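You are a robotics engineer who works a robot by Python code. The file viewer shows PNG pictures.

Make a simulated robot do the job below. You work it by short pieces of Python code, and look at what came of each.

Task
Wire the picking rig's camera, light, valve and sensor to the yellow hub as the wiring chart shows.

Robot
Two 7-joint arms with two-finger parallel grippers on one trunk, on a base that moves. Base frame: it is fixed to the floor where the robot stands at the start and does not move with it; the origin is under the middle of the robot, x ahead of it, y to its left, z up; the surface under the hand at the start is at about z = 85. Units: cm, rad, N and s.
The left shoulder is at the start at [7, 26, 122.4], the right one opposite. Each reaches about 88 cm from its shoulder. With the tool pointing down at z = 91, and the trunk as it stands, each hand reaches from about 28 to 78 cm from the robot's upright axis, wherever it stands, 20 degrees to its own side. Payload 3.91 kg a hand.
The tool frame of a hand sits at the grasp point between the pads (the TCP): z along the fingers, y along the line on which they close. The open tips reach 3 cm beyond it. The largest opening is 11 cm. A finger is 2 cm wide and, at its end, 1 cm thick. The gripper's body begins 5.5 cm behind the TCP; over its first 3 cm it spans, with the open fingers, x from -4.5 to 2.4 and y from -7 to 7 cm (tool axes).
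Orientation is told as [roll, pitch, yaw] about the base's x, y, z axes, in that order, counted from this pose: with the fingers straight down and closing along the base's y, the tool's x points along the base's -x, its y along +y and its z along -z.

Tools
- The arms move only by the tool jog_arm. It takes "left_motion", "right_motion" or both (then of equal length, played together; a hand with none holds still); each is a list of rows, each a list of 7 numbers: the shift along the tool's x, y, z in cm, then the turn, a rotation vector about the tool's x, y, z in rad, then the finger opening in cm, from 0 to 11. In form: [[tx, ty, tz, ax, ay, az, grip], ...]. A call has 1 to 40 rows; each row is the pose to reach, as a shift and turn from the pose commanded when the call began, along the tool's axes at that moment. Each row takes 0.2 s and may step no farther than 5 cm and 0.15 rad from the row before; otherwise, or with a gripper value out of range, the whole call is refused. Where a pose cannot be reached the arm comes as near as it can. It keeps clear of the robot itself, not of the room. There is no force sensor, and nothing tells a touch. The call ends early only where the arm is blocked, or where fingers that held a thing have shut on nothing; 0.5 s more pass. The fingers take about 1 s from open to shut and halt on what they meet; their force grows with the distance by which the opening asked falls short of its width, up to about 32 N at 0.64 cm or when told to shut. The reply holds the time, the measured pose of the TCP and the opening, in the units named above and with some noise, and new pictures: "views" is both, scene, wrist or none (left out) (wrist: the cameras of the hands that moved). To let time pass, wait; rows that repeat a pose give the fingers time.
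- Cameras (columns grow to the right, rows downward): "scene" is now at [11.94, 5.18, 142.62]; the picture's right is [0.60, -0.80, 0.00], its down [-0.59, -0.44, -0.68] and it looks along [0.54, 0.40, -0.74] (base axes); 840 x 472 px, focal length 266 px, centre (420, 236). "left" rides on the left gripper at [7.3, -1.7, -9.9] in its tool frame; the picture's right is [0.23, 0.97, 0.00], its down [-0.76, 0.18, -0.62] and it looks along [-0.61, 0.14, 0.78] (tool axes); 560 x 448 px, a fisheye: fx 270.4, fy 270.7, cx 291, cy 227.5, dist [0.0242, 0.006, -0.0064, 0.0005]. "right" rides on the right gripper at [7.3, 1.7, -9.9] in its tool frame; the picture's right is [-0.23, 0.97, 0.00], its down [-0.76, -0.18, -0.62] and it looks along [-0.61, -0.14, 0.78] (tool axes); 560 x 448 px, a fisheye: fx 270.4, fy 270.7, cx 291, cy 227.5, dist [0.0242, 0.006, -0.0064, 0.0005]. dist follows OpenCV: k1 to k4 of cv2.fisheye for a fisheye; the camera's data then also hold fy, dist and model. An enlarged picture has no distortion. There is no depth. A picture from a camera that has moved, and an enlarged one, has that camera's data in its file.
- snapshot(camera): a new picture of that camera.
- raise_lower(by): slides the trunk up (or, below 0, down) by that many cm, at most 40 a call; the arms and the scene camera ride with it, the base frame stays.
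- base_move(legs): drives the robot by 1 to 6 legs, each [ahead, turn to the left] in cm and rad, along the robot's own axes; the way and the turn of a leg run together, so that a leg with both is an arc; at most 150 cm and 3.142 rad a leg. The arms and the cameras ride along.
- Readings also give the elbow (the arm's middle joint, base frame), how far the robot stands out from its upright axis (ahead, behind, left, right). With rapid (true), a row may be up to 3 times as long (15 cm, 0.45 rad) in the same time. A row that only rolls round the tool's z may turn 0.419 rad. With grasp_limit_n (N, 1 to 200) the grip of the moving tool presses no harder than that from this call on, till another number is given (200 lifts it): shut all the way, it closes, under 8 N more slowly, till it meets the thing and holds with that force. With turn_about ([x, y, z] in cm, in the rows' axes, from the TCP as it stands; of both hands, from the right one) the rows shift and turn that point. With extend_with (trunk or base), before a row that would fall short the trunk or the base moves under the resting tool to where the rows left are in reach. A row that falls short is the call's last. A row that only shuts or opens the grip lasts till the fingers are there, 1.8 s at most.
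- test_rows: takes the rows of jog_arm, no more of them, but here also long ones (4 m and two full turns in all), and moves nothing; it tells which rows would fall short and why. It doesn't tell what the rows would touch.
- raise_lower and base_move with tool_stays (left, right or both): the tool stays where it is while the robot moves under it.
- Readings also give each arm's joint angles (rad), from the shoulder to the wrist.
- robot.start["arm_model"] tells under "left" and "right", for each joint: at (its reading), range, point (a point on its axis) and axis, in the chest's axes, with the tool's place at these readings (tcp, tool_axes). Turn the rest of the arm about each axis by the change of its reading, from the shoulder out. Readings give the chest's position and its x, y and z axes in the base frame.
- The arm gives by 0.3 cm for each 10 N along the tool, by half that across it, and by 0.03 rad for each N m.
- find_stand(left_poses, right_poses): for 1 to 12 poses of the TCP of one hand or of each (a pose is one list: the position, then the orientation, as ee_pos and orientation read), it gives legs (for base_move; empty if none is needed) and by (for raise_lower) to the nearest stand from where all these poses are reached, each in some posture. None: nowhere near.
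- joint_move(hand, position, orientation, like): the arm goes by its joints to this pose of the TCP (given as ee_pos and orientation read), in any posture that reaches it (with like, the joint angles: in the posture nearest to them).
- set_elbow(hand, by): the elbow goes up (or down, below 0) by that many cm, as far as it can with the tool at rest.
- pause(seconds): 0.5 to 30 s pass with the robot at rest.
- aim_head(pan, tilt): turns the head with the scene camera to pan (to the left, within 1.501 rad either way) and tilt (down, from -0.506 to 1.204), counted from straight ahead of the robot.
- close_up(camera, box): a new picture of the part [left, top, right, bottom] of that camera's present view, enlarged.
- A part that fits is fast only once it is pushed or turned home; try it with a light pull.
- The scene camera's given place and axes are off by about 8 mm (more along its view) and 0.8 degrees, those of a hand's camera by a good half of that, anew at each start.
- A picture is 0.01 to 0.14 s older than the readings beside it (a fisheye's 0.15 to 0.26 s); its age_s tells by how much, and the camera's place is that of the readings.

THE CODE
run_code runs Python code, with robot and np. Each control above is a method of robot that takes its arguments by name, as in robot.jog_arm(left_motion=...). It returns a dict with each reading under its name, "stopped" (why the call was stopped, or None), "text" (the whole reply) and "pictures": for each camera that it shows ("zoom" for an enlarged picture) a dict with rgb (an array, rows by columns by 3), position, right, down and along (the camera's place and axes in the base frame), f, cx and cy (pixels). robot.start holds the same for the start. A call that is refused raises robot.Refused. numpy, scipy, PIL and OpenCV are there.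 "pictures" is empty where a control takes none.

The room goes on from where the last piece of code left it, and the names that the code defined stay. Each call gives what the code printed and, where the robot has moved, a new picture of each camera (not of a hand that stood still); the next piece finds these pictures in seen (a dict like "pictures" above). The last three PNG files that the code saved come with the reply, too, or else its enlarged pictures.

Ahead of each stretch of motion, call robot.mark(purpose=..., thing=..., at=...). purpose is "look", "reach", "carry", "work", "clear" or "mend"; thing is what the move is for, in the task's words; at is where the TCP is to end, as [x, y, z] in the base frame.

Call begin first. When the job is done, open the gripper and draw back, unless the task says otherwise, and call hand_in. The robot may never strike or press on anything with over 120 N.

Request:
begin()

```text
The code runs in /workdir/runs/start0.
time_s: 0.0
left_ee_pos: [34.29, 53.17, 115.86]
left_orientation: [0.001, 0.0, 0.0]
left_gripper_width: 11.03
left_joint angles: [0.012, 2.306, -0.075, 2.049, -1.133, 0.613, 2.157]
left_elbow: [9.93, 54.46, 147.76]
right_ee_pos: [31.54, 2.89, 120.07]
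right_orientation: [0.0, 0.001, 0.002]
right_gripper_width: 11.0
right_joint angles: [2.443, -0.012, -1.614, 2.018, -1.054, 0.738, -2.498]
right_elbow: [31.42, -22.42, 151.18]
trunk travel left (down, up): [-73.4, 20.6]
robot x, y, heading: [-0.21, 0.28, -0.003]
stands out: [39.6, 28.4, 62.3, 32.3]
chest position: [-0.01, 0.09, 122.38]
chest axes: [[1.0, 0.0, -0.0001], [0.0, 1.0, -0.0002], [0.0001, 0.0002, 1.0]]
head pan, tilt: [0.639, 0.829]
at 0 s; pictures: scene, right, left
```

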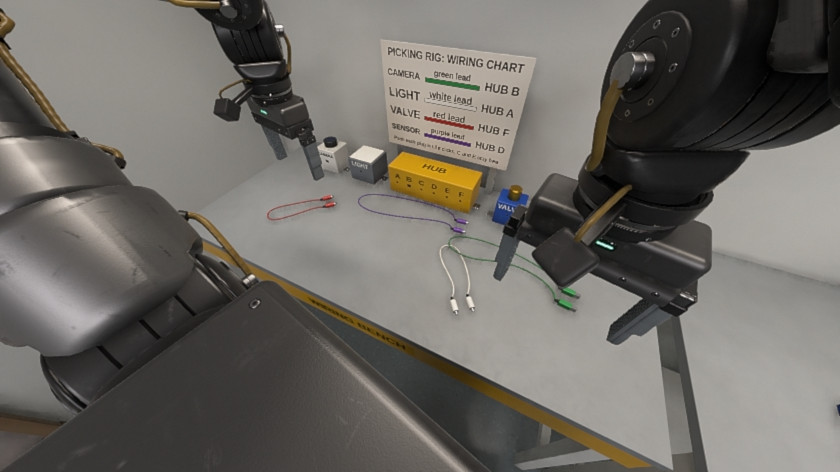

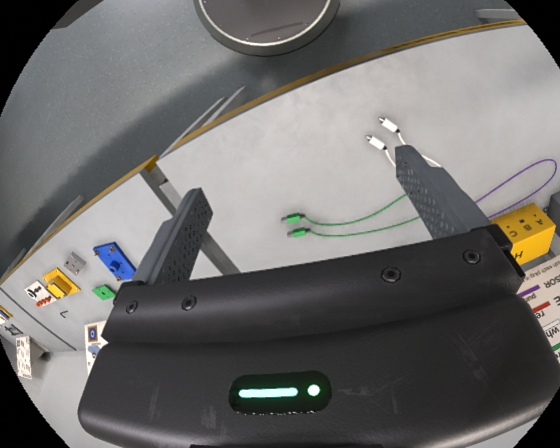

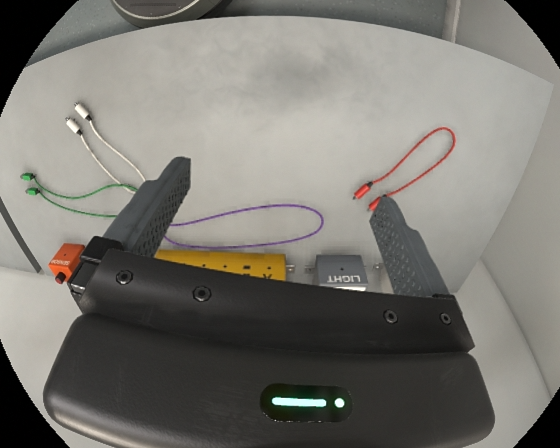

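```python
from PIL import Image
import cv2, json
print(robot.start.keys())
for k,v in robot.start['pictures'].items():
    print(k,{a:(b if a!='rgb' else b.shape) for a,b in v.items()})
def zoom(cam,box,name=None):
    r=robot.close_up(camera=cam,box=box)
    p=r['pictures']['zoom']
    if name: Image.fromarray(p['rgb']).save(name+'.png')
    return p
z1=zoom('scene',[370,30,550,180],'z1')
z2=zoom('scene',[380,140,500,220],'z2')
z3=zoom('scene',[300,125,400,195],'z3')
print({a:(b if a!='rgb' else b.shape) for a,b in z1.items()})
print(robot.start['arm_model'])
```

```text
dict_keys(['stopped', 'text', 'time_s', 'left_ee_pos', 'left_orientation', 'left_gripper_width', 'left_joint angles', 'left_elbow', 'right_ee_pos', 'right_orientation', 'right_gripper_width', 'right_joint angles', 'right_elbow', 'trunk travel left (down, up)', 'robot x, y, heading', 'stands out', 'chest position', 'chest axes', 'head pan, tilt', 'pictures', 'arm_model'])
scene {'position': array([ 11.94,   5.18, 142.62]), 'right': array([ 5.966e-01, -8.025e-01,  1.000e-04]), 'down': array([-0.5917, -0.44  , -0.6754]), 'along': array([ 0.5421,  0.4029, -0.7374]), 'f': 266.4, 'cx': 420.0, 'cy': 236.0, 'age_s': 0.029, 'rgb': (472, 840, 3)}
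right {'position': array([ 24.23,   4.48, 130.21]), 'right': array([2.266e-01, 9.740e-01, 9.000e-04]), 'down': array([ 0.7608, -0.1775,  0.6242]), 'along': array([ 0.6082, -0.1408, -0.7813]), 'f': 270.4, 'cx': 291.0, 'cy': 227.5, 'fy': 270.7, 'dist': array([ 0.0242,  0.006 , -0.0064,  0.0005]), 'model': 'fisheye', 'age_s': 0.183, 'rgb': (448, 560, 3)}
left {'position': array([ 26.99,  51.41, 125.77]), 'right': array([-2.275e-01,  9.738e-01, -6.000e-04]), 'down': array([0.7615, 0.1783, 0.6232]), 'along': array([ 0.607 ,  0.1413, -0.782 ]), 'f': 270.4, 'cx': 291.0, 'cy': 227.5, 'fy': 270.7, 'dist': array([ 0.0242,  0.006 , -0.0064,  0.0005]), 'model': 'fisheye', 'age_s': 0.195, 'rgb': (448, 560, 3)}
{'position': array([ 11.94,   5.18, 142.62]), 'right': array([ 5.966e-01, -8.025e-01,  1.000e-04]), 'down': array([-0.5917, -0.44  , -0.6754]), 'along': array([ 0.5421,  0.4029, -0.7374]), 'f': 838.4, 'cx': 294.1, 'cy': 648.2, 'age_s': 0.029, 'rgb': (472, 840, 3)}
{'left': {'at': [0.01169, 2.30471, -0.07487, 2.04954, -1.1322, 0.61174, 2.15688], 'range': [[-1.15192, 2.96706], [-0.40143, 2.56563], [-2.56563, 2.56563], [0.03491, 2.51327], [-1.46608, 1.46608], [-2.00713, 2.00713], [-3.00197, 3.00197]], 'point': [[6.99, 18.75, 0.01], [6.99, 25.99, 0.01], [6.9, 34.41, 7.62], [9.78, 54.23, 25.23], [31.82, 49.44, 18.94], [34.29, 53.15, 12.6], [34.29, 53.15, 7.1]], 'axis': [[0.0, -1.0, -0.0002], [0.9999, 0.0, 0.0118], [0.0079, -0.7424, -0.6699], [-0.0662, 0.6681, -0.7411], [-0.4527, -0.682, -0.5744], [-0.8332, 0.553, 0.0], [-0.0001, 0.0, 1.0]], 'slides': [False, False, False, False, False, False, False], 'tcp': [34.29, 53.15, -6.4], 'tool_axes': [[-1.0, -0.0001, -0.0001], [-0.0001, 1.0, 0.0], [0.0001, 0.0, -1.0]]}, 'right': {'at': [2.44329, -0.01292, -1.61408, 2.01778, -1.05331, 0.73897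, -2.49809], 'range': [[-1.15192, 2.96706], [-0.40143, 2.56563], [-2.56563, 2.56563], [0.03491, 2.51327], [-1.46608, 1.46608], [-2.00713, 2.00713], [-3.00197, 3.00197]], 'point': [[6.99, -18.81, 0.0], [6.99, -26.04, 0.0], [14.28, -25.9, 8.7], [31.39, -22.47, 28.87], [27.29, -0.31, 22.49], [31.47, 2.83, 16.77], [31.47, 2.84, 11.27]], 'axis': [[0.0, -1.0, -0.0002], [0.766, 0.0002, -0.6428], [0.6428, 0.0127, 0.766], [-0.7657, 0.0431, 0.6418], [0.5904, 0.4433, 0.6745], [-0.6007, 0.7995, 0.0004], [0.0008, 0.001, -1.0]], 'slides': [False, False, False, False, False, False, False], 'tcp': [31.48, 2.85, -2.23], 'tool_axes': [[-1.0, -0.0009, -0.0008], [-0.0009, 1.0, 0.001], [0.0008, 0.001, -1.0]]}}
at 0 s; pictures: z1.png, z2.png, z3.png
```

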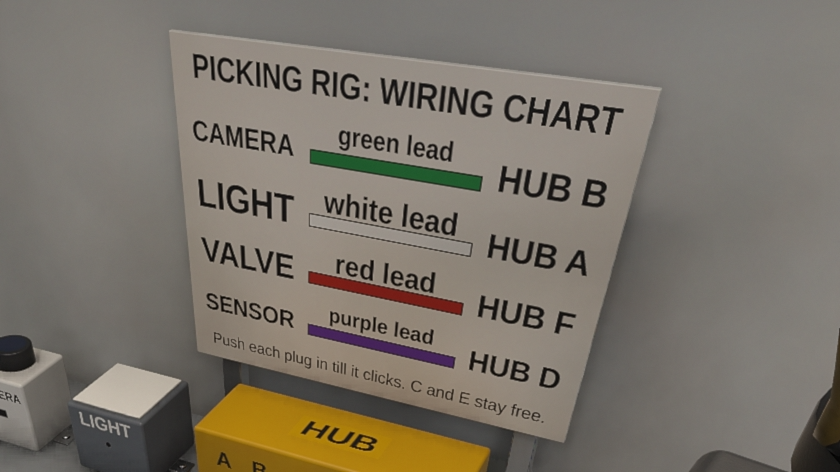

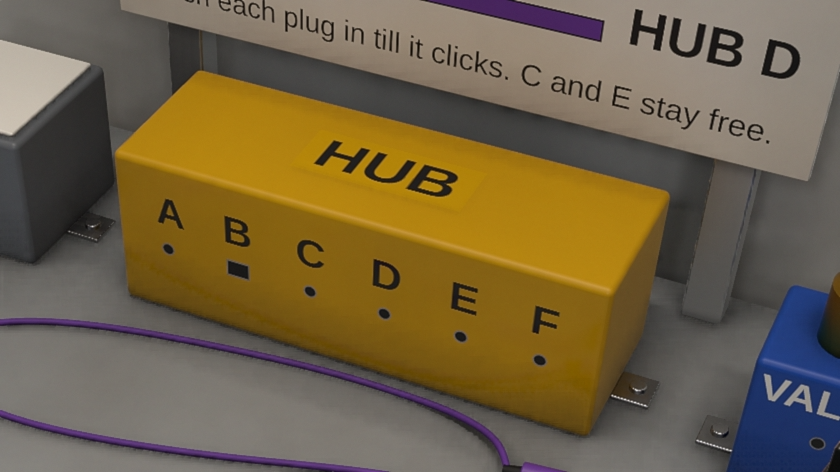

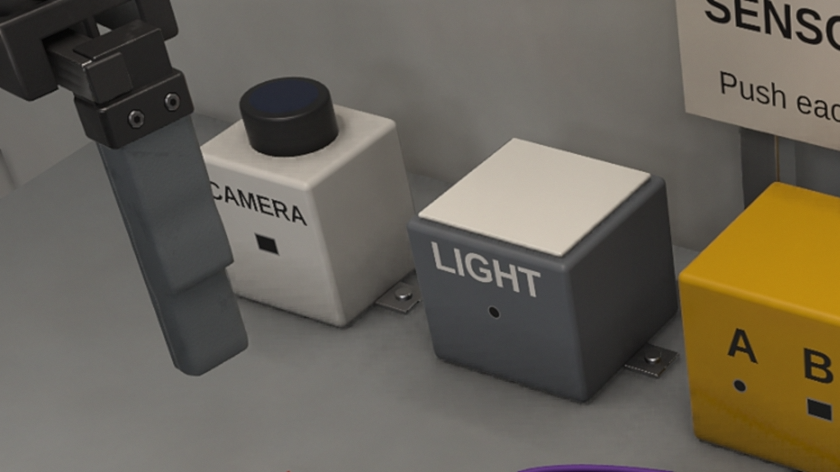

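```python
z4=zoom('scene',[430,270,500,325],'z4')
z5=zoom('scene',[430,200,500,255],'z5')
z6=zoom('scene',[535,275,595,320],'z6')
```

```text
at 0 s; pictures: z4.png, z5.png, z6.png
```

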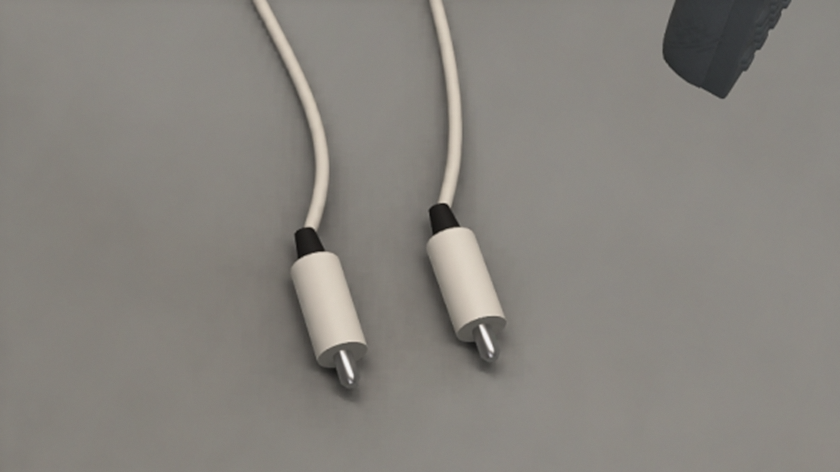

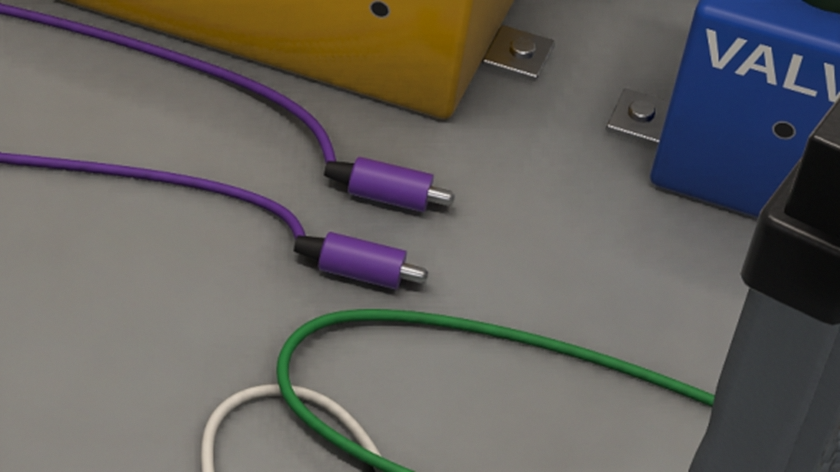

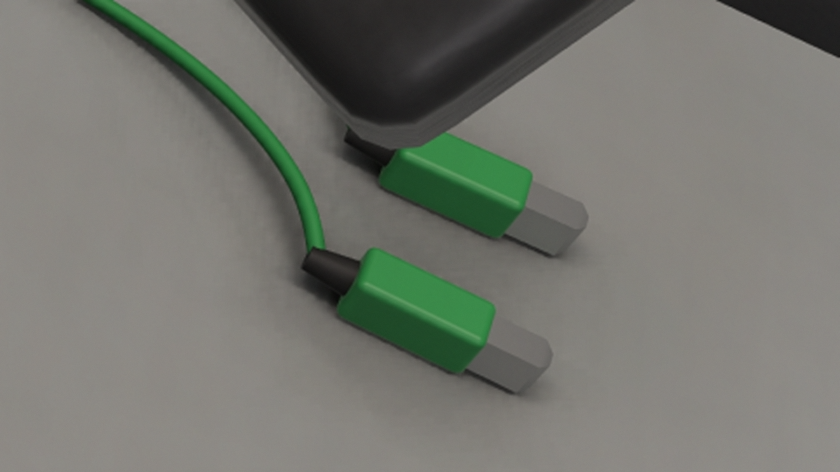

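```python
z7=zoom('scene',[295,180,355,220],'z7')
z8=zoom('right',[265,195,335,255],'z8')
z9=zoom('right',[350,105,420,165],'z9')
```

```text
at 0 s; pictures: z7.png, z8.png, z9.png
```

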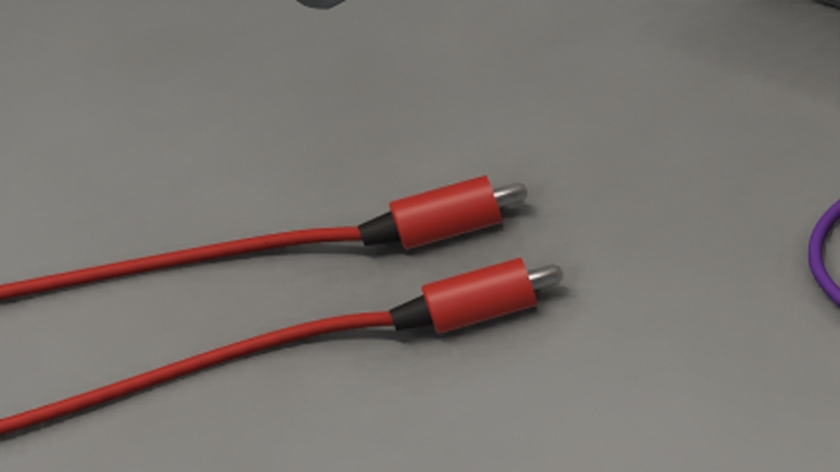

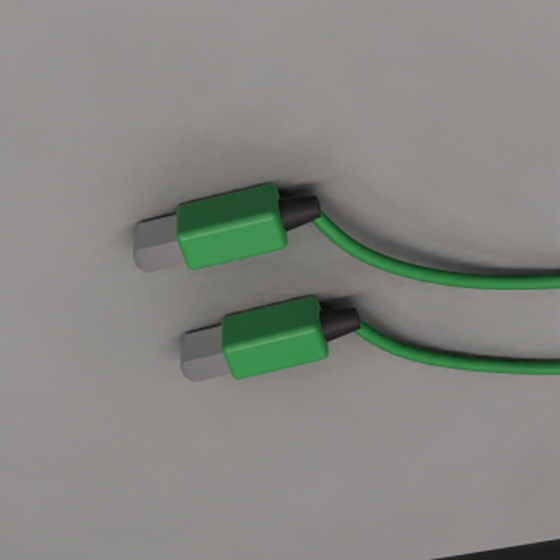

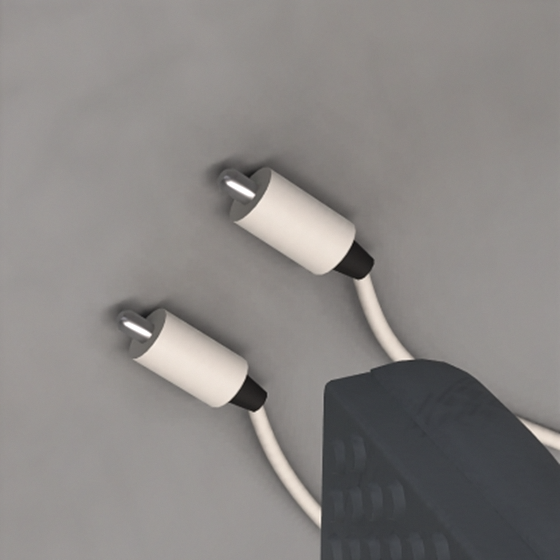

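```python
z10=zoom('left',[150,225,300,295],'z10')
z11=zoom('left',[295,235,385,305],'z11')
z12=zoom('left',[335,165,405,225],'z12')
for z in (z8,z10): print({a:(b if a!='rgb' else b.shape) for a,b in z.items()})
```

```text
{'position': array([ 24.23,   4.48, 130.21]), 'right': array([2.266e-01, 9.740e-01, 9.000e-04]), 'down': array([ 0.7608, -0.1775,  0.6242]), 'along': array([ 0.6082, -0.1408, -0.7813]), 'f': 2089.1, 'cx': 209.1, 'cy': 299.9, 'age_s': 0.183, 'rgb': (560, 560, 3)}
{'position': array([ 26.99,  51.41, 125.77]), 'right': array([-2.275e-01,  9.738e-01, -6.000e-04]), 'down': array([0.7615, 0.1783, 0.6232]), 'along': array([ 0.607 ,  0.1413, -0.782 ]), 'f': 909.0, 'cx': 529.0, 'cy': 157.7, 'age_s': 0.195, 'rgb': (560, 560, 3)}
at 0 s; pictures: z10.png, z11.png, z12.png
```

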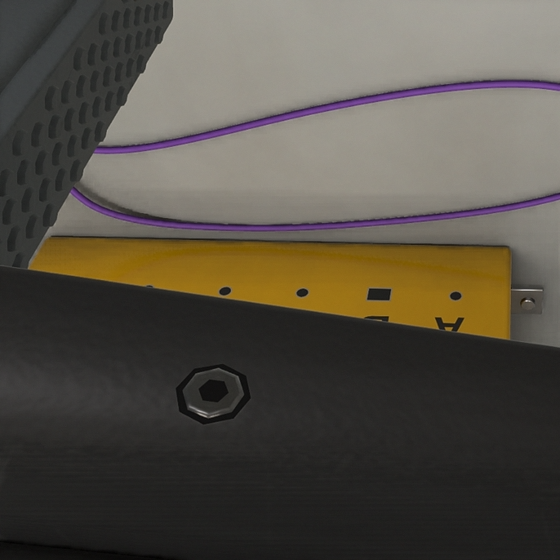

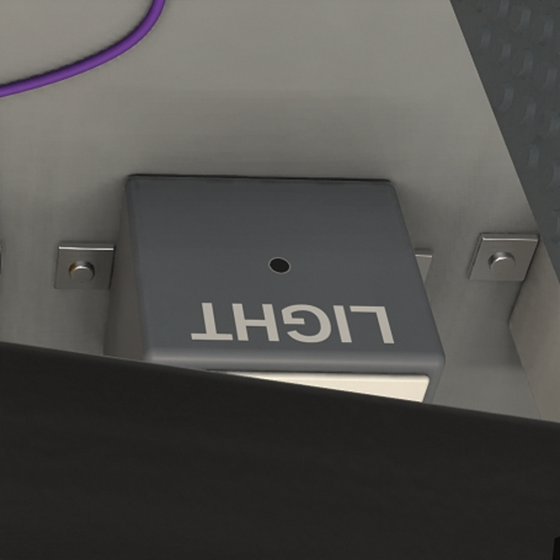

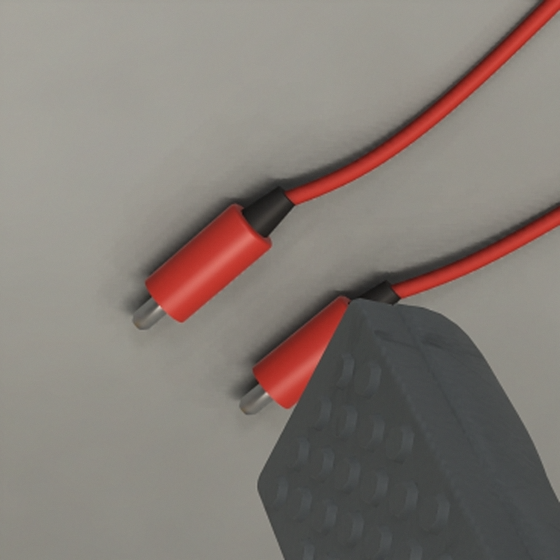

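```python
z13=zoom('left',[35,230,105,295],'z13')
z14=zoom('left',[10,90,130,210],'z14')
z15=zoom('right',[485,190,560,270],'z15')
```

```text
at 0 s; pictures: z13.png, z14.png, z15.png
```

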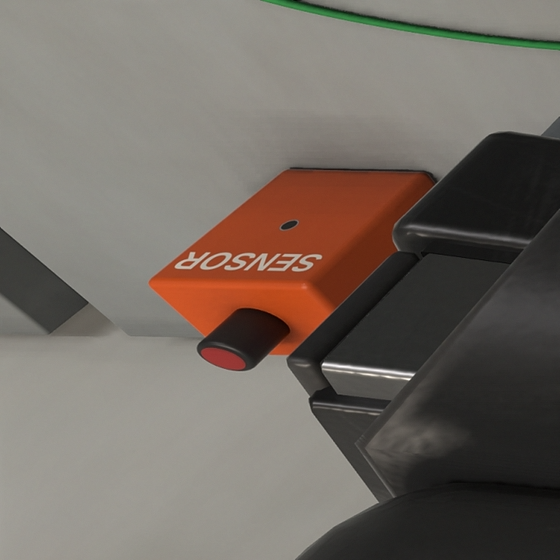

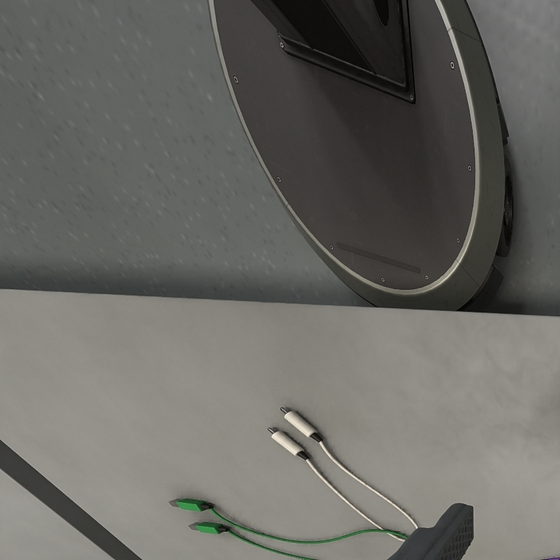

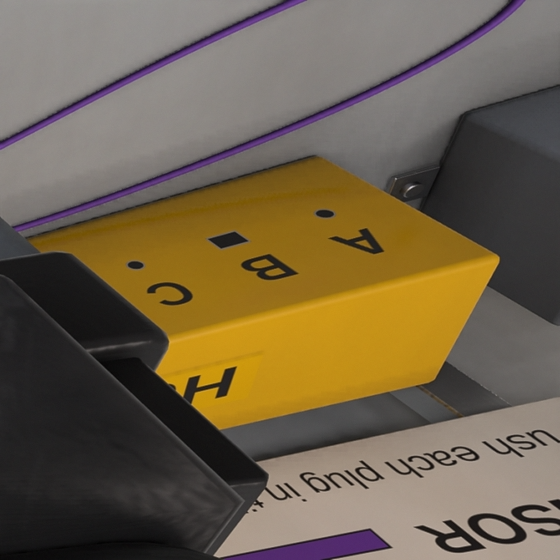

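```python
from scipy.spatial.transform import Rotation as Rot
np.set_printoptions(precision=3,suppress=True,linewidth=160)
def ray(p,u,v):
    if p.get('model')=='fisheye':
        K=np.array([[p['f'],0,p['cx']],[0,p['fy'],p['cy']],[0,0,1]])
        x,y=cv2.fisheye.undistortPoints(np.array([[[u,v]]],float),K,np.array(p['dist'],float))[0,0]
    else:
        x=(u-p['cx'])/p['f']; y=(v-p['cy'])/p.get('fy',p['f'])
    d=x*np.array(p['right'])+y*np.array(p['down'])+np.array(p['along'])
    return np.array(p['position'],float),d/np.linalg.norm(d)
def tri(*obs):
    A=np.zeros((3,3));b=np.zeros(3);rs=[ray(*o) for o in obs]
    for o,d in rs:
        M=np.eye(3)-np.outer(d,d);A+=M;b+=M@o
    X=np.linalg.solve(A,b)
    return X,[round(float(np.linalg.norm(np.cross(X-o,d))),2) for o,d in rs]
def onz(p,u,v,z):
    o,d=ray(p,u,v);return o+d*(z-o[2])/d[2]
print('A',tri((z2,168,249),(z10,456,296),(z15,324.5,213.5)))
print('A LR',tri((z10,456,296),(z15,324.5,213.5)))
print('B',tri((z2,238,270),(z10,379,294.5),(z15,228,240)))
print('C',tri((z2,310,292),(z10,302,293),(z15,135.5,265)))
print('D',tri((z2,384,314),(z10,225,291)))
print('light',tri((z3,494,312),(z11,279.5,265)))
print('hub bl',tri((z2,129,295),(z10,510,247),(z15,316,156)))
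print('red1 tip',tri((z7,562,272),(z12,136,324)))
print('red2 tip',tri((z7,527,191),(z12,243,410)))
print('white1 tip',tri((z4,350,386),(z9,222,174),(z14,281,408)))
print('white2 tip',tri((z4,490,360),(z9,119,315),(z14,268,428)))
print('green1 tail',tri((z6,308,258),(z8,319,207),(z14,214,508)))
for n,o in dict(sensor_bl=(z13,435,173),sensor_br=(z13,290,169),valve_bl=(z5,652,183),hub_br=(z5,447,119),light_br=(z3,585,400),cam_br=(z3,343,326)).items(): print(n,onz(*o,85))
S0=robot.start['pictures']['scene'];L0=robot.start['pictures']['left'];R0=robot.start['pictures']['right']
for uv in [(205,241),(400,337),(640,466),(657,330),(672,470),(175,215),(262,160)]: print(uv,onz(S0,*uv,85))
```

```text
A (array([65.842, 55.865, 89.655]), [1.08, 0.29, 0.84])
A LR (array([65.108, 56.052, 90.396]), [0.02, 0.02])
B (array([66.752, 51.538, 89.607]), [1.08, 0.28, 0.85])
C (array([67.669, 47.211, 89.534]), [1.08, 0.28, 0.87])
D (array([70.222, 42.77 , 87.993]), [0.17, 0.17])
light (array([65.301, 71.435, 87.381]), [0.01, 0.01])
hub bl (array([65.457, 58.889, 85.298]), [1.08, 0.29, 0.83])
red1 tip (array([50.488, 68.786, 83.779]), [0.09, 0.09])
red2 tip (array([52.509, 72.668, 83.541]), [0.08, 0.08])
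white1 tip (array([39.362, 15.737, 85.657]), [0.74, 0.75, 0.4])
white2 tip (array([42.271, 13.112, 85.641]), [0.74, 0.74, 0.4])
green1 tail (array([57.151, -0.871, 85.086]), [0.82, 0.8, 0.41])
sensor_bl [75.929  9.414 85.   ]
sensor_br [77.443  1.613 85.   ]
valve_bl [72.505 22.475 85.   ]
hub_br [71.062 30.081 85.   ]
light_br [64.669 64.603 85.   ]
cam_br [61.627 80.028 85.   ]
(205, 241) [15.742 85.24  85.   ]
(400, 337) [27.772 22.367 85.   ]
(640, 466) [ 34.803 -22.735  85.   ]
(657, 330) [ 62.972 -22.359  85.   ]
(672, 470) [ 37.348 -26.983  85.   ]
(175, 215) [ 15.314 104.178  85.   ]
(262, 160) [ 49.706 111.411  85.   ]
at 0 s; pictures: none, as the robot has not moved
```

```python
from scipy.optimize import least_squares
from scipy import ndimage as ndi
CAL={c:np.zeros(6) for c in ('scene','left','right')}
def campose(p,cam,cal=None):
    c=(CAL if cal is None else cal)[cam]
    R=np.array([p['right'],p['down'],p['along']],float).T
    U,_,Vt=np.linalg.svd(R);R=U@Vt
    return np.array(p['position'],float)+R@c[:3], R@Rot.from_rotvec(c[3:]).as_matrix()
def proj(p,X,cal=None,pose=None):
    o,R=campose(p,p['cam'],cal) if pose is None else pose
    Y=(np.atleast_2d(X)-o)@R
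    if p.get('model')=='fisheye':
        r=np.hypot(Y[:,0],Y[:,1]);th=np.arctan2(r,Y[:,2]);k=p['dist']
        td=th*(1+k[0]*th**2+k[1]*th**4+k[2]*th**6+k[3]*th**8)
        uv=np.c_[p['f']*td*Y[:,0]/r+p['cx'],p['fy']*td*Y[:,1]/r+p['cy']]
    else: uv=np.c_[p['f']*Y[:,0]/Y[:,2]+p['cx'],p['f']*Y[:,1]/Y[:,2]+p['cy']]
    return uv if np.ndim(X)>1 else uv[0]
def ray(p,u,v):
    if p.get('model')=='fisheye':
        K=np.array([[p['f'],0,p['cx']],[0,p['fy'],p['cy']],[0,0,1]])
        x,y=cv2.fisheye.undistortPoints(np.array([[[u,v]]],float),K,np.array(p['dist'],float))[0,0]
    else:
        x=(u-p['cx'])/p['f']; y=(v-p['cy'])/p['f']
    o,R=campose(p,p['cam']);d=R@[x,y,1]
    return o,d/np.linalg.norm(d)
for z in (z1,z2,z3,z4,z5,z6,z7,S0): z['cam']='scene'
for z in (z8,z9,z15,R0): z['cam']='right'
for z in (z10,z11,z12,z13,z14,L0): z['cam']='left'
def zoom(cam,box,name=None):
    r=robot.close_up(camera=cam,box=[float(b) for b in box])
    p=r['pictures']['zoom'];p['cam']=cam
    if name: Image.fromarray(p['rgb']).save(name+'.png')
    return p
def snap(cam):
    p=robot.snapshot(camera=cam)['pictures'][cam];p['cam']=cam;return p
OBS=[]  # (name,pic,u,v,sigma px)
def add(n,*obs,s=1.5):
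    for p,u,v in obs: OBS.append((n,p,u,v,s))
add('A',(z2,168,249),(z10,456,296),(z15,324.5,213.5))
add('B',(z2,238,270),(z10,379,294.5),(z15,228,240))
add('C',(z2,310,292),(z10,302,293),(z15,135.5,265))
add('D',(z2,384,314),(z10,225,291))
add('light',(z3,494,312),(z11,279.5,265))
add('hubbl',(z2,129,295),(z10,510,247),(z15,316,156),s=4)
add('r1',(z7,553,274),(z12,143,318),s=3)
add('r2',(z7,517,193),(z12,250,404),s=3)
add('w1',(z4,348,378),(z9,231,180),s=3);add('w1',(z14,283,409.5))
add('w2',(z4,488,352),(z9,128,321),s=3);add('w2',(z14,270,430))
add('g1',(z6,308,258),(z8,319,207),s=5);add('g1',(z14,214,508),s=2)
add('bolt1',(z3,653,355),(z11,80,272),(z10,528,304),(z2,93,224),(z15,412,191),s=2.5)
add('bolt2',(z3,403,291),(z11,502,263),s=2.5)
PT={}
def BA(verbose=True):
    names=sorted({o[0] for o in OBS if sum(q[0]==o[0] for q in OBS)>1})
    obs=[o for o in OBS if o[0] in names]
    for n in names:
        if n not in PT: PT[n]=tri(*[o[1:4] for o in obs if o[0]==n])[0]
    cams=list(CAL)
    x0=np.r_[np.concatenate([CAL[c] for c in cams]),np.concatenate([PT[n] for n in names])]
    pri=np.r_[[.45,.45,.7],[.008]*3,[.27]*3,[.005]*3,[.27]*3,[.005]*3]
    def f(x):
        cal={c:x[6*i:6*i+6] for i,c in enumerate(cams)}
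        P={n:x[18+3*i:21+3*i] for i,n in enumerate(names)}
        return np.r_[np.concatenate([(proj(p,P[n],cal)-[u,v])/s for n,p,u,v,s in obs]),x[:18]/pri]
    r=least_squares(f,x0,loss='soft_l1',f_scale=2,x_scale='jac')
    for i,c in enumerate(cams): CAL[c]=r.x[6*i:6*i+6]
    for i,n in enumerate(names): PT[n]=r.x[18+3*i:21+3*i]
    if verbose:
        print('rms',np.sqrt(np.mean(r.fun**2)));print(CAL)
        for n in names: print(n,PT[n])
BA()
zoom('scene',[340,320,700,472],'a');zoom('right',[150,0,400,130],'b');zoom('left',[100,0,300,80],'c');
```

```text
rms 2.502801299799652
{'scene': array([-0.401, -0.305,  0.183,  0.003, -0.006, -0.004]), 'left': array([ 0.05 , -0.129, -0.211, -0.   ,  0.001,  0.006]), 'right': array([-0.107,  0.127,  0.296, -0.002, -0.007, -0.001])}
A [66.09  56.201 89.361]
B [66.924 51.798 89.39 ]
C [67.774 47.417 89.382]
D [68.659 43.049 89.339]
bolt1 [69.119 65.136 85.616]
bolt2 [65.135 80.56  85.647]
g1 [56.908 -0.593 85.344]
hubbl [65.783 59.309 84.89 ]
light [63.267 70.478 89.396]
r1 [49.015 68.25  85.65 ]
r2 [50.817 71.851 85.634]
w1 [39.475 16.083 85.677]
w2 [42.389 13.464 85.694]
at 0 s; pictures: a.png, b.png, c.png
```

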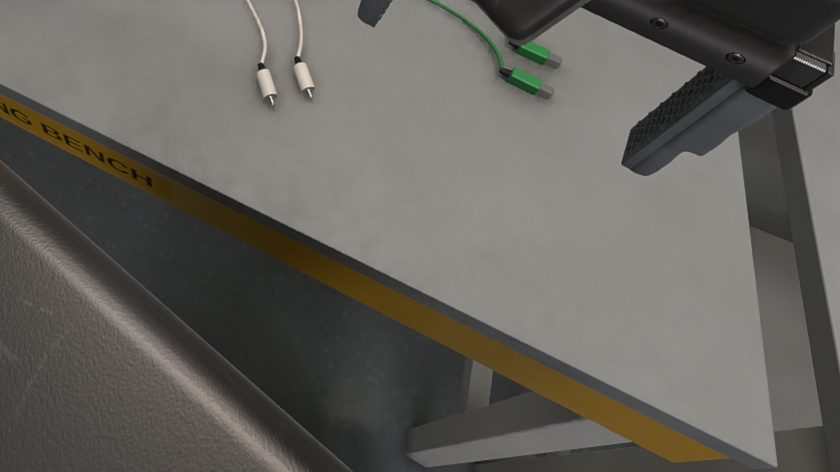

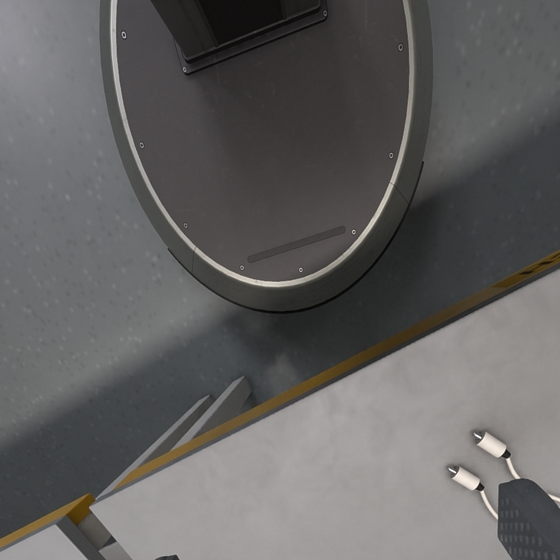

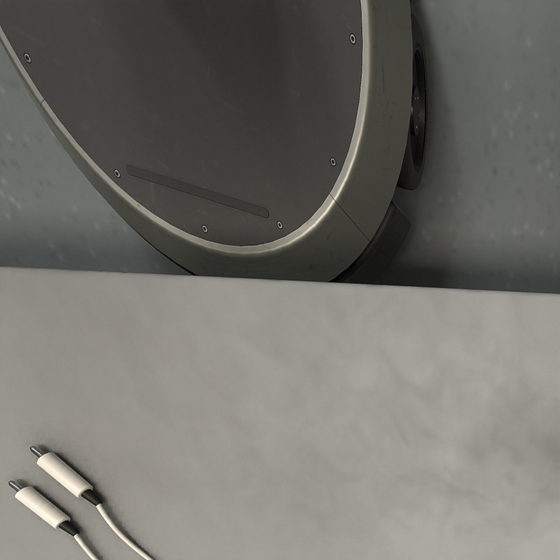

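```python
def resid(th=0):
    for i,(n,p,u,v,s) in enumerate(OBS):
        if n in PT:
            e=proj(p,PT[n])-[u,v]
            if np.linalg.norm(e)/s>th: print(i,n,p['cam'],e,s)
resid(2)
OBS[:]=[o for o in OBS if not (o[0]=='bolt1' and (o[1] is z10))]
BA(); resid(2)
d=PT['light']-PT['D'];ANG=np.arctan2(-d[0],d[1]);print(np.degrees(ANG))
def RZ(a): return Rot.from_euler('z',a).as_matrix()
def T2B(q): return np.array(q,float)@RZ(ANG).T
def B2T(q): return np.array(q,float)@RZ(ANG)
for n in PT: print(n,B2T(PT[n]))
U0=B2T(PT['A'])[0]
def onu(p,u,v,U):
    o,d=ray(p,u,v);o=B2T(o);d=B2T(d);return o+d*(U-o[0])/d[0]
for n,o in dict(E=(z2,461,337),F=(z2,540,360),valve=(z5,784,130),sensor=(z13,289,225),camera=(z3,266,244),hubtop=(z2,116,154),hubtop2=(z2,611,294),camtop=(z3,308,187),lighttop=(z3,562,262),senstop=(z13,305,286),senstop2=(z13,149,283),valvebl=(z5,652,183),sensb=(z13,290,169)).items(): print(n,onu(*o,U0))
print('lens',onu(z3,286,96,U0+4),'sens',onu(z13,223,356,U0+3.5),'valve',onu(S0,516,188,U0+4))
print('post',B2T(onz(z2,700,321,85)))
def ortho(p,z=85,name='o',ur=(28,92),vr=(-40,100),k=8):
    uu,vv=np.mgrid[ur[1]:ur[0]:-1/k,vr[1]:vr[0]:-1/k]
    X=T2B(np.c_[uu.ravel(),vv.ravel(),np.full(uu.size,z)])
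    uv=(proj(p,X)-.5).astype(np.float32).reshape(*uu.shape,2)
    im=cv2.remap(p['rgb'],uv[...,0],uv[...,1],cv2.INTER_LINEAR)
    for u in range(-100,200,10):
        if ur[0]<u<ur[1]: y=int((ur[1]-u)*k);cv2.line(im,(0,y),(12,y),(255,255,0));cv2.putText(im,str(u),(14,y+4),0,.4,(255,255,0))
        if vr[0]<u<vr[1]: x=int((vr[1]-u)*k);cv2.line(im,(x,0),(x,12),(255,255,0));cv2.putText(im,str(u),(x-8,24),0,.4,(255,255,0))
    if name: Image.fromarray(im).save(name+'.png')
    return im
zz=zoom('scene',[240,130,600,332]);ortho(zz,85.1,'o1');ortho(L0,85.1,'o2');
```

```text
31 bolt1 left [58.683  1.043] 2.5
rms 0.34797776959329396
{'scene': array([-0.383, -0.3  ,  0.181,  0.003, -0.007, -0.004]), 'left': array([ 0.051, -0.128, -0.21 , -0.   ,  0.001,  0.006]), 'right': array([-0.104,  0.125,  0.292, -0.002, -0.007, -0.001])}
A [66.091 56.201 89.36 ]
B [66.924 51.798 89.39 ]
C [67.774 47.416 89.382]
D [68.654 43.049 89.342]
bolt1 [69.267 65.315 85.474]
bolt2 [65.11  80.539 85.673]
g1 [56.906 -0.593 85.346]
hubbl [65.784 59.309 84.889]
light [63.252 70.469 89.411]
r1 [49.006 68.242 85.666]
r2 [50.804 71.839 85.654]
w1 [39.474 16.082 85.678]
w2 [42.388 13.463 85.695]
11.144956217012101
A [75.708 42.366 89.36 ]
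B [75.674 37.885 89.39 ]
C [75.661 33.422 89.382]
D [75.681 28.966 89.342]
bolt1 [80.585 50.694 85.474]
bolt2 [79.45  66.435 85.673]
g1 [ 55.718 -11.581  85.346]
hubbl [76.007 45.475 84.889]
light [75.681 56.914 89.411]
r1 [61.272 57.482 85.666]
r2 [63.732 60.664 85.654]
w1 [41.838  8.149 85.678]
w2 [44.191  5.016 85.695]
E [75.708 24.49  89.311]
F [75.708 20.034 89.347]
valve [75.708  5.406 89.307]
sensor [75.708 -9.7   89.205]
camera [75.708 71.818 89.417]
hubtop [75.708 45.221 94.748]
hubtop2 [75.708 16.94  94.682]
camtop [75.708 67.628 93.888]
lighttop [75.708 52.043 93.71 ]
senstop [75.708 -5.602 93.248]
senstop2 [ 75.708 -13.124  93.232]
valvebl [75.708  9.182 85.185]
sensb [ 75.708 -13.109  84.995]
lens [79.708 71.571 96.136] sens [ 79.208 -10.443  94.908] valve [79.708  5.607 96.349]
post [88.201 14.225 85.   ]
at 0 s; pictures: o1.png, o2.png
```

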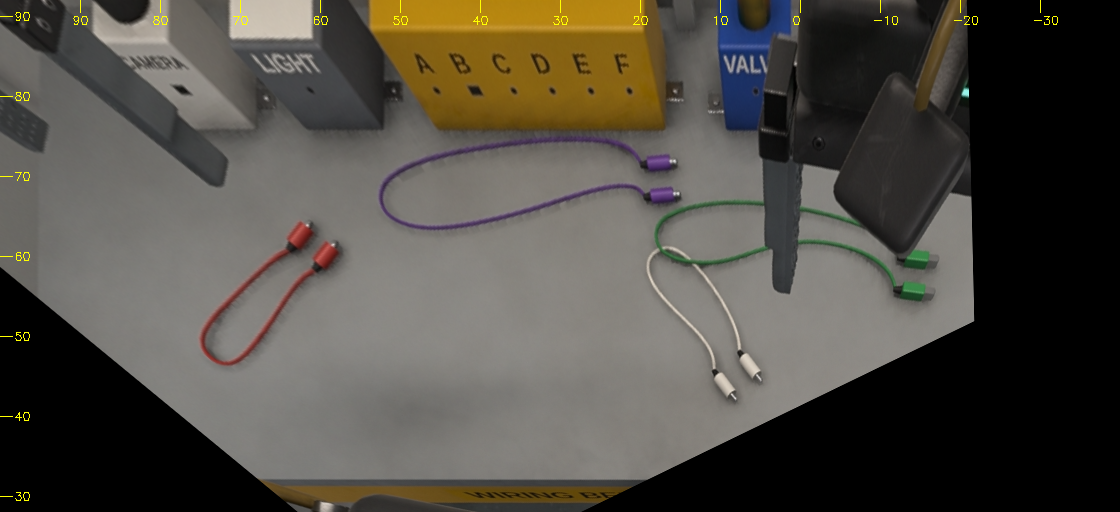

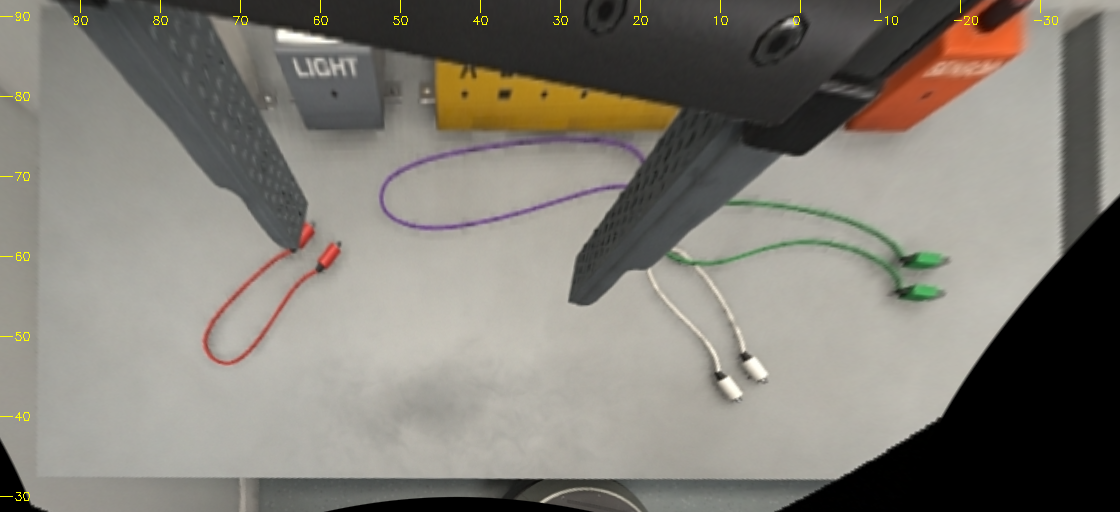

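```python
zb=zoom('right',[150,0,400,130])
print('col',tri((zb,184.5,69.5),(z14,282,49)),tri((zb,325,14),(z14,412,97)))
ZT=84.9
RD=np.diag([-1.,1,-1])
def o2R(o): return Rot.from_euler('xyz',o).as_matrix()@RD
def R2o(R): return Rot.from_matrix(R@RD).as_euler('xyz')
TILT=np.radians(15)
def Rh(yaw,tilt=None): return o2R([0,-(TILT if tilt is None else tilt),ANG+yaw])
SOCKV=dict(sensor=-9.7,valve=5.4,F=20.0,D=28.97,B=37.9,A=42.37,light=56.9,camera=71.8)
def tcp_for(c,R,dz=2.4): return T2B(c)-R[:,2]*dz
poses={n:(tcp_for([74.3,v,89.4],Rh(0)),Rh(0)) for n,v in SOCKV.items()}
for n,(u,v,y) in dict(pur=(66.7,17,-90),red=(60,58.5,-40),gr=(55,-14,-95),wh=(43,9,-145)).items():
    R=Rh(np.radians(y));poses[n]=(tcp_for([u,v,85.7],R),R)
print(robot.find_stand(left_poses=[list(p)+list(R2o(R)) for p,R in poses.values()]))
g1=zoom('scene',[200,60,350,190],'a');g2=zoom('scene',[480,150,730,350],'b')
```

```text
col (array([ -4.954, -11.05 ,  27.016]), [0.08, 0.08]) (array([-5.315, 11.062, 26.472]), [0.16, 0.16])
{'stopped': None, 'text': 'legs: [[0.0, 0.785], [10.61, 0.0], [0.0, -1.047]]\nby: 0.0', 'legs': [[0.0, 0.785], [10.61, 0.0], [0.0, -1.047]], 'by': 0.0, 'pictures': {}}
at 0 s; pictures: scene, a.png, b.png
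```

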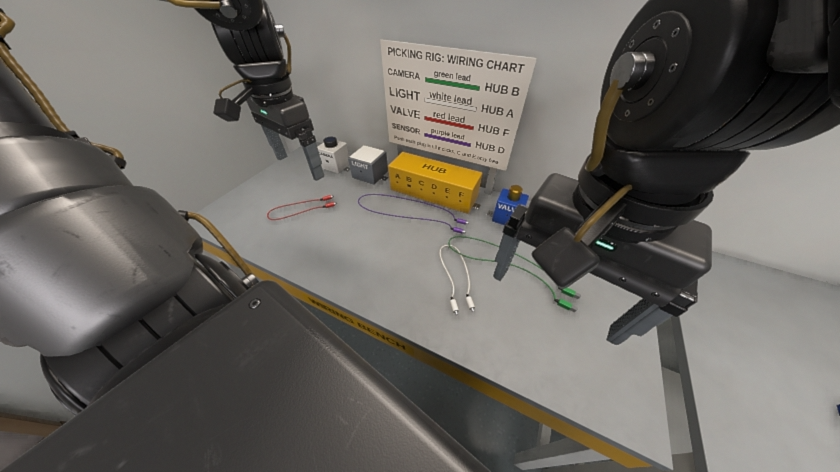

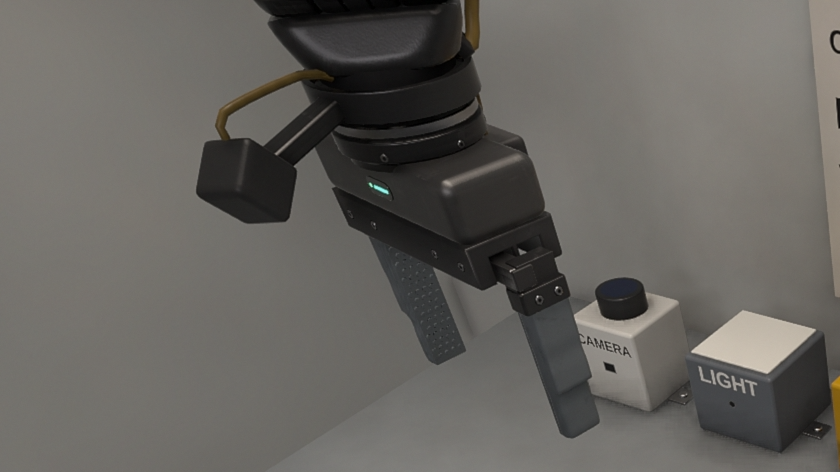

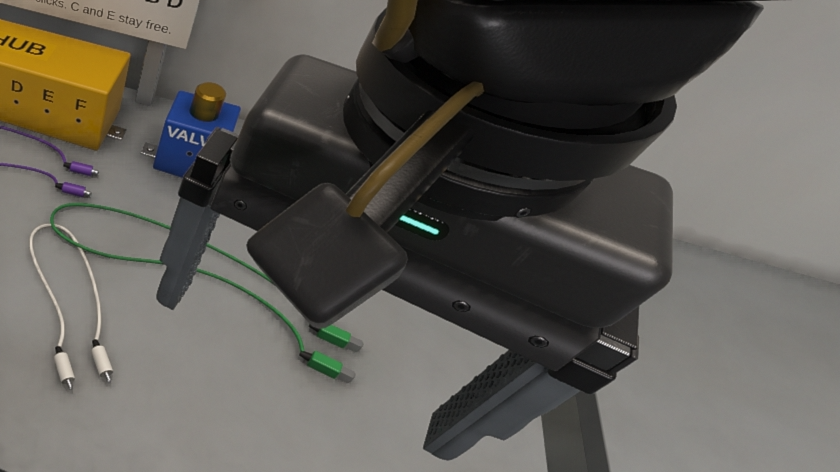

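```python
ST=dict(robot.start)
def meas(h): return np.array(ST[h+'_ee_pos'],float),o2R(ST[h+'_orientation'])
CMD={h:meas(h) for h in ('left','right')}
GR={'left':11.,'right':11.}
def row(h,p,R,g):
    p0,R0_=CMD[h]
    return [float(x) for x in np.r_[R0_.T@(p-p0),Rot.from_matrix(R0_.T@R).as_rotvec(),g]]
AM=robot.start['arm_model']
def fk(h,q,full=False):
    m=AM[h];R=np.eye(3);t=np.zeros(3);pts=[]
    for i in range(7):
        Ri=Rot.from_rotvec(np.array(m['axis'][i])*(q[i]-m['at'][i])).as_matrix();pi=np.array(m['point'][i])
        pts.append(R@pi+t)
        t=R@(pi-Ri@pi)+t;R=R@Ri
    out=R@np.array(m['tcp'])+t,R@np.array(m['tool_axes']).T
    return (*out,np.array(pts)) if full else out
def rel(stand,p,R,dz=0):
    x,y,hd=stand
    return RZ(-hd)@(p-[x,y,dz]),RZ(-hd)@R
seq=['pur','D','pur','sensor','red','F','red','valve','gr','B','gr','camera','wh','A','wh','light']
for stand in [(16.4,6.9,.15),(15,8,0.0)]:
    print(stand)
    for n in poses:
        r=robot.test_rows(left_motion=[row('left',*rel(stand,*poses[n]),3)],right_motion=[row('right',np.array([35,-45,115.]),o2R([0,0,0]),11)])
        print(n,r['text'][:300].replace('\n',' | '))
print(r)
```

```text
(16.4, 6.9, 0.15)
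sensor left hand would fall short: row 1 (row 1: joint 2, 7 at its end (1 is at the shoulder); short by 46.9 cm and 0.175 rad; the last pose is in reach with the trunk moved by 10.0 cm; with extend_with the robot looks for a place from which the rows are in reach) | right hand would fall short: row 1 (row 1:
valve left hand would fall short: row 1 (row 1: joint 1, 5, 7 at its end (1 is at the shoulder); short by 30.6 cm and 0.14 rad; another posture of the arm reaches the last pose; with extend_with the robot looks for a place from which the rows are in reach) | right hand would fall short: row 1 (row 1: joint 
F left hand would fall short: row 1 (row 1: joint 1, 2, 7 at its end (1 is at the shoulder); short by 9.5 cm and 0.07 rad; another posture of the arm reaches the last pose; with extend_with the robot looks for a place from which the rows are in reach) | right hand would fall short: row 1 (row 1: joint 4
D left hand would fall short: row 1 (row 1: joint 1, 2 at its end (1 is at the shoulder); short by 2.4 cm and 0.017 rad; another posture of the arm reaches the last pose; with extend_with the robot looks for a place from which the rows are in reach) | right hand would fall short: row 1 (row 1: joint 4, 
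B right hand would fall short: row 1 (row 1: joint 4, 5, 7 at its end (1 is at the shoulder); short by 17.3 cm and 0.0 rad; another posture of the arm reaches the last pose; with extend_with the robot looks for a place from which the rows are in reach)
A right hand would fall short: row 1 (row 1: joint 4, 5, 7 at its end (1 is at the shoulder); short by 17.3 cm and 0.0 rad; another posture of the arm reaches the last pose; with extend_with the robot looks for a place from which the rows are in reach)
light right hand would fall short: row 1 (row 1: joint 4, 5, 7 at its end (1 is at the shoulder); short by 17.3 cm and 0.0 rad; another posture of the arm reaches the last pose; with extend_with the robot looks for a place from which the rows are in reach)
camera right hand would fall short: row 1 (row 1: joint 4, 5, 7 at its end (1 is at the shoulder); short by 17.3 cm and 0.0 rad; another posture of the arm reaches the last pose; with extend_with the robot looks for a place from which the rows are in reach)
pur left hand would fall short: row 1 (row 1: joint 1, 2 at its end (1 is at the shoulder); short by 7.9 cm and 0.244 rad; another posture of the arm reaches the last pose; with extend_with the robot looks for a place from which the rows are in reach) | right hand would fall short: row 1 (row 1: joint 4, 
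red right hand would fall short: row 1 (row 1: joint 4, 5, 7 at its end (1 is at the shoulder); short by 17.3 cm and 0.0 rad; another posture of the arm reaches the last pose; with extend_with the robot looks for a place from which the rows are in reach)
gr left hand would fall short: row 1 (row 1: joint 2, 4 at its end (1 is at the shoulder); short by 46.9 cm and 1.03 rad; another posture of the arm reaches the last pose; with extend_with the robot looks for a place from which the rows are in reach) | right hand would fall short: row 1 (row 1: joint 4, 
wh left hand would fall short: row 1 (row 1: joint 2, 4 at its end (1 is at the shoulder); short by 36.0 cm and 1.623 rad; the last pose is in reach with the trunk moved by 5.0 cm; with extend_with the robot looks for a place from which the rows are in reach) | right hand would fall short: row 1 (row 1: 
(15, 8, 0.0)
sensor left hand would fall short: row 1 (row 1: joint 2, 7 at its end (1 is at the shoulder); short by 41.5 cm and 0.209 rad; another posture of the arm reaches the last pose; with extend_with the robot looks for a place from which the rows are in reach) | right hand would fall short: row 1 (row 1: joint 4,
valve left hand would fall short: row 1 (row 1: joint 1, 7 at its end (1 is at the shoulder); short by 25.3 cm and 0.157 rad; another posture of the arm reaches the last pose; with extend_with the robot looks for a place from which the rows are in reach) | right hand would fall short: row 1 (row 1: joint 4,
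F left hand would fall short: row 1 (row 1: joint 1, 7 at its end (1 is at the shoulder); short by 7.3 cm and 0.07 rad; another posture of the arm reaches the last pose; with extend_with the robot looks for a place from which the rows are in reach) | right hand would fall short: row 1 (row 1: joint 4, 5
D right hand would fall short: row 1 (row 1: joint 4, 5, 7 at its end (1 is at the shoulder); short by 17.3 cm and 0.0 rad; another posture of the arm reaches the last pose; with extend_with the robot looks for a place from which the rows are in reach)
B right hand would fall short: row 1 (row 1: joint 4, 5, 7 at its end (1 is at the shoulder); short by 17.3 cm and 0.0 rad; another posture of the arm reaches the last pose; with extend_with the robot looks for a place from which the rows are in reach)
A right hand would fall short: row 1 (row 1: joint 4, 5, 7 at its end (1 is at the shoulder); short by 17.3 cm and 0.0 rad; another posture of the arm reaches the last pose; with extend_with the robot looks for a place from which the rows are in reach)
light right hand would fall short: row 1 (row 1: joint 4, 5, 7 at its end (1 is at the shoulder); short by 17.3 cm and 0.0 rad; another posture of the arm reaches the last pose; with extend_with the robot looks for a place from which the rows are in reach)
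camera right hand would fall short: row 1 (row 1: joint 4, 5, 7 at its end (1 is at the shoulder); short by 17.3 cm and 0.0 rad; another posture of the arm reaches the last pose; with extend_with the robot looks for a place from which the rows are in reach)
pur left hand would fall short: row 1 (row 1: joint 1, 2 at its end (1 is at the shoulder); short by 3.1 cm and 0.087 rad; another posture of the arm reaches the last pose; with extend_with the robot looks for a place from which the rows are in reach) | right hand would fall short: row 1 (row 1: joint 4, 
red right hand would fall short: row 1 (row 1: joint 4, 5, 7 at its end (1 is at the shoulder); short by 17.3 cm and 0.0 rad; another posture of the arm reaches the last pose; with extend_with the robot looks for a place from which the rows are in reach)
gr left hand would fall short: row 1 (row 1: joint 1, 2 at its end (1 is at the shoulder); short by 31.8 cm and 0.663 rad; another posture of the arm reaches the last pose; with extend_with the robot looks for a place from which the rows are in reach) | right hand would fall short: row 1 (row 1: joint 4,
wh left hand would fall short: row 1 (row 1: joint 4 at its end (1 is at the shoulder); short by 34.4 cm and 1.536 rad; another posture of the arm reaches the last pose; with extend_with the robot looks for a place from which the rows are in reach) | right hand would fall short: row 1 (row 1: joint 4, 5,
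{'stopped': None, 'text': 'left hand would fall short: row 1 (row 1: joint 4 at its end (1 is at the shoulder); short by 34.4 cm and 1.536 rad; another posture of the arm reaches the last pose; with extend_with the robot looks for a place from which the rows are in reach)\nright hand would fall short: row 1 (row 1: joint 4, 5, 7 at its end (1 is at the shoulder); short by 17.6 cm and 0.0 rad; another posture of the arm reaches the last pose; with extend_with the robot looks for a place from which the rows are in reach)', 'left hand would fall short': 'row 1 (row 1: joint 4 at its end (1 is at the shoulder); short by 34.4 cm and 1.536 rad; another posture of the arm reaches the last pose; with extend_with the robot looks for a place from which the rows are in reach)', 'right hand would fall short': 'row 1 (row 1: joint 4, 5, 7 at its end (1 is at the shoulder); short by 17.6 cm and 0.0 rad; another posture of the arm reaches the last pose; with extend_with the robot looks for a place from which the rows are in reach)', 'pictures': {}}
at 0 s; pictures: scene
```

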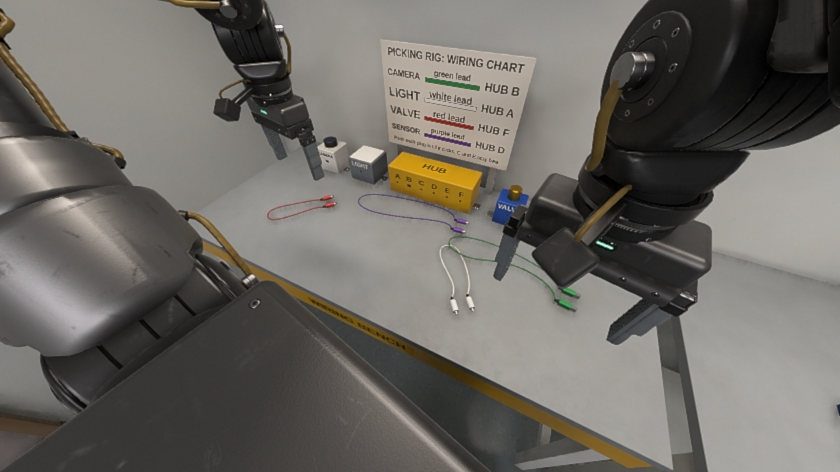

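```python
import time
def skew(a): return np.array([[0,-a[2],a[1]],[a[2],0,-a[0]],[-a[1],a[0],0]])
_M={h:dict(ax=np.array(AM[h]['axis'])/np.linalg.norm(AM[h]['axis'],axis=1)[:,None],pt=np.array(AM[h]['point']),at=np.array(AM[h]['at']),rg=np.array(AM[h]['range']),tcp=np.array(AM[h]['tcp']),TA=np.array(AM[h]['tool_axes']).T) for h in AM}
for m in _M.values(): m['K']=[skew(a) for a in m['ax']];m['K2']=[k@k for k in m['K']]
def fkj(h,q):
    m=_M[h];R=np.eye(3);t=np.zeros(3);P=np.zeros((7,3));A=np.zeros((7,3));dq=q-m['at']
    for i in range(7):
        Ri=np.eye(3)+np.sin(dq[i])*m['K'][i]+(1-np.cos(dq[i]))*m['K2'][i];pi=m['pt'][i]
        P[i]=R@pi+t;A[i]=R@m['ax'][i]
        t=R@(pi-Ri@pi)+t;R=R@Ri
    p=R@m['tcp']+t
    return p,R@m['TA'],np.r_[np.cross(A,p-P).T/30,A.T],P
def ik(h,p,R,q0,it=60,null=0.02):
    rg=_M[h]['rg'];q=np.array(q0,float)
    for k in range(it):
        pp,RR,J,_=fkj(h,q)
        e=np.r_[(p-pp)/30,cv2.Rodrigues(R@RR.T)[0].ravel()]
        lo=q-rg[:,0]+.02;hi=rg[:,1]-q+.02
        W=np.minimum(1,np.minimum(lo,hi)/.3)
        Jp=(W[:,None]*J.T)@np.linalg.inv(J@(W[:,None]*J.T)+1e-4*np.eye(6))
        g=np.clip(null*(1/lo**2-1/hi**2),-.2,.2)*(k<it-6)
        dq=Jp@e+(np.eye(7)-Jp@J)@g
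        dq*=min(1,.4/(abs(dq).max()+1e-9))
        q=np.clip(q+dq,rg[:,0],rg[:,1])
    return q,np.linalg.norm(e),np.minimum(q-rg[:,0],rg[:,1]-q).min()
rng=np.random.default_rng(0)
t0=time.time()
stand=(12,8,-.2)
for n in ['sensor','D','camera','gr','wh']:
    sols=[]
    for k in range(30):
        q,e,mg=ik('left',*rel(stand,*poses[n]),rng.uniform(*_M['left']['rg'].T),it=80)
        if e<2e-3 and all(abs(q-s[0]).max()>.5 for s in sols): sols.append((q,mg))
    print(n)
    for q,mg in sorted(sols,key=lambda s:-s[1]): print('  ',q.round(2),round(mg,2),fkj('left',q)[3][3].round(0))
print(time.time()-t0)
```

```text
sensor
D
camera
gr
wh
2.1651010513305664
at 0 s; pictures: none, as the robot has not moved
```

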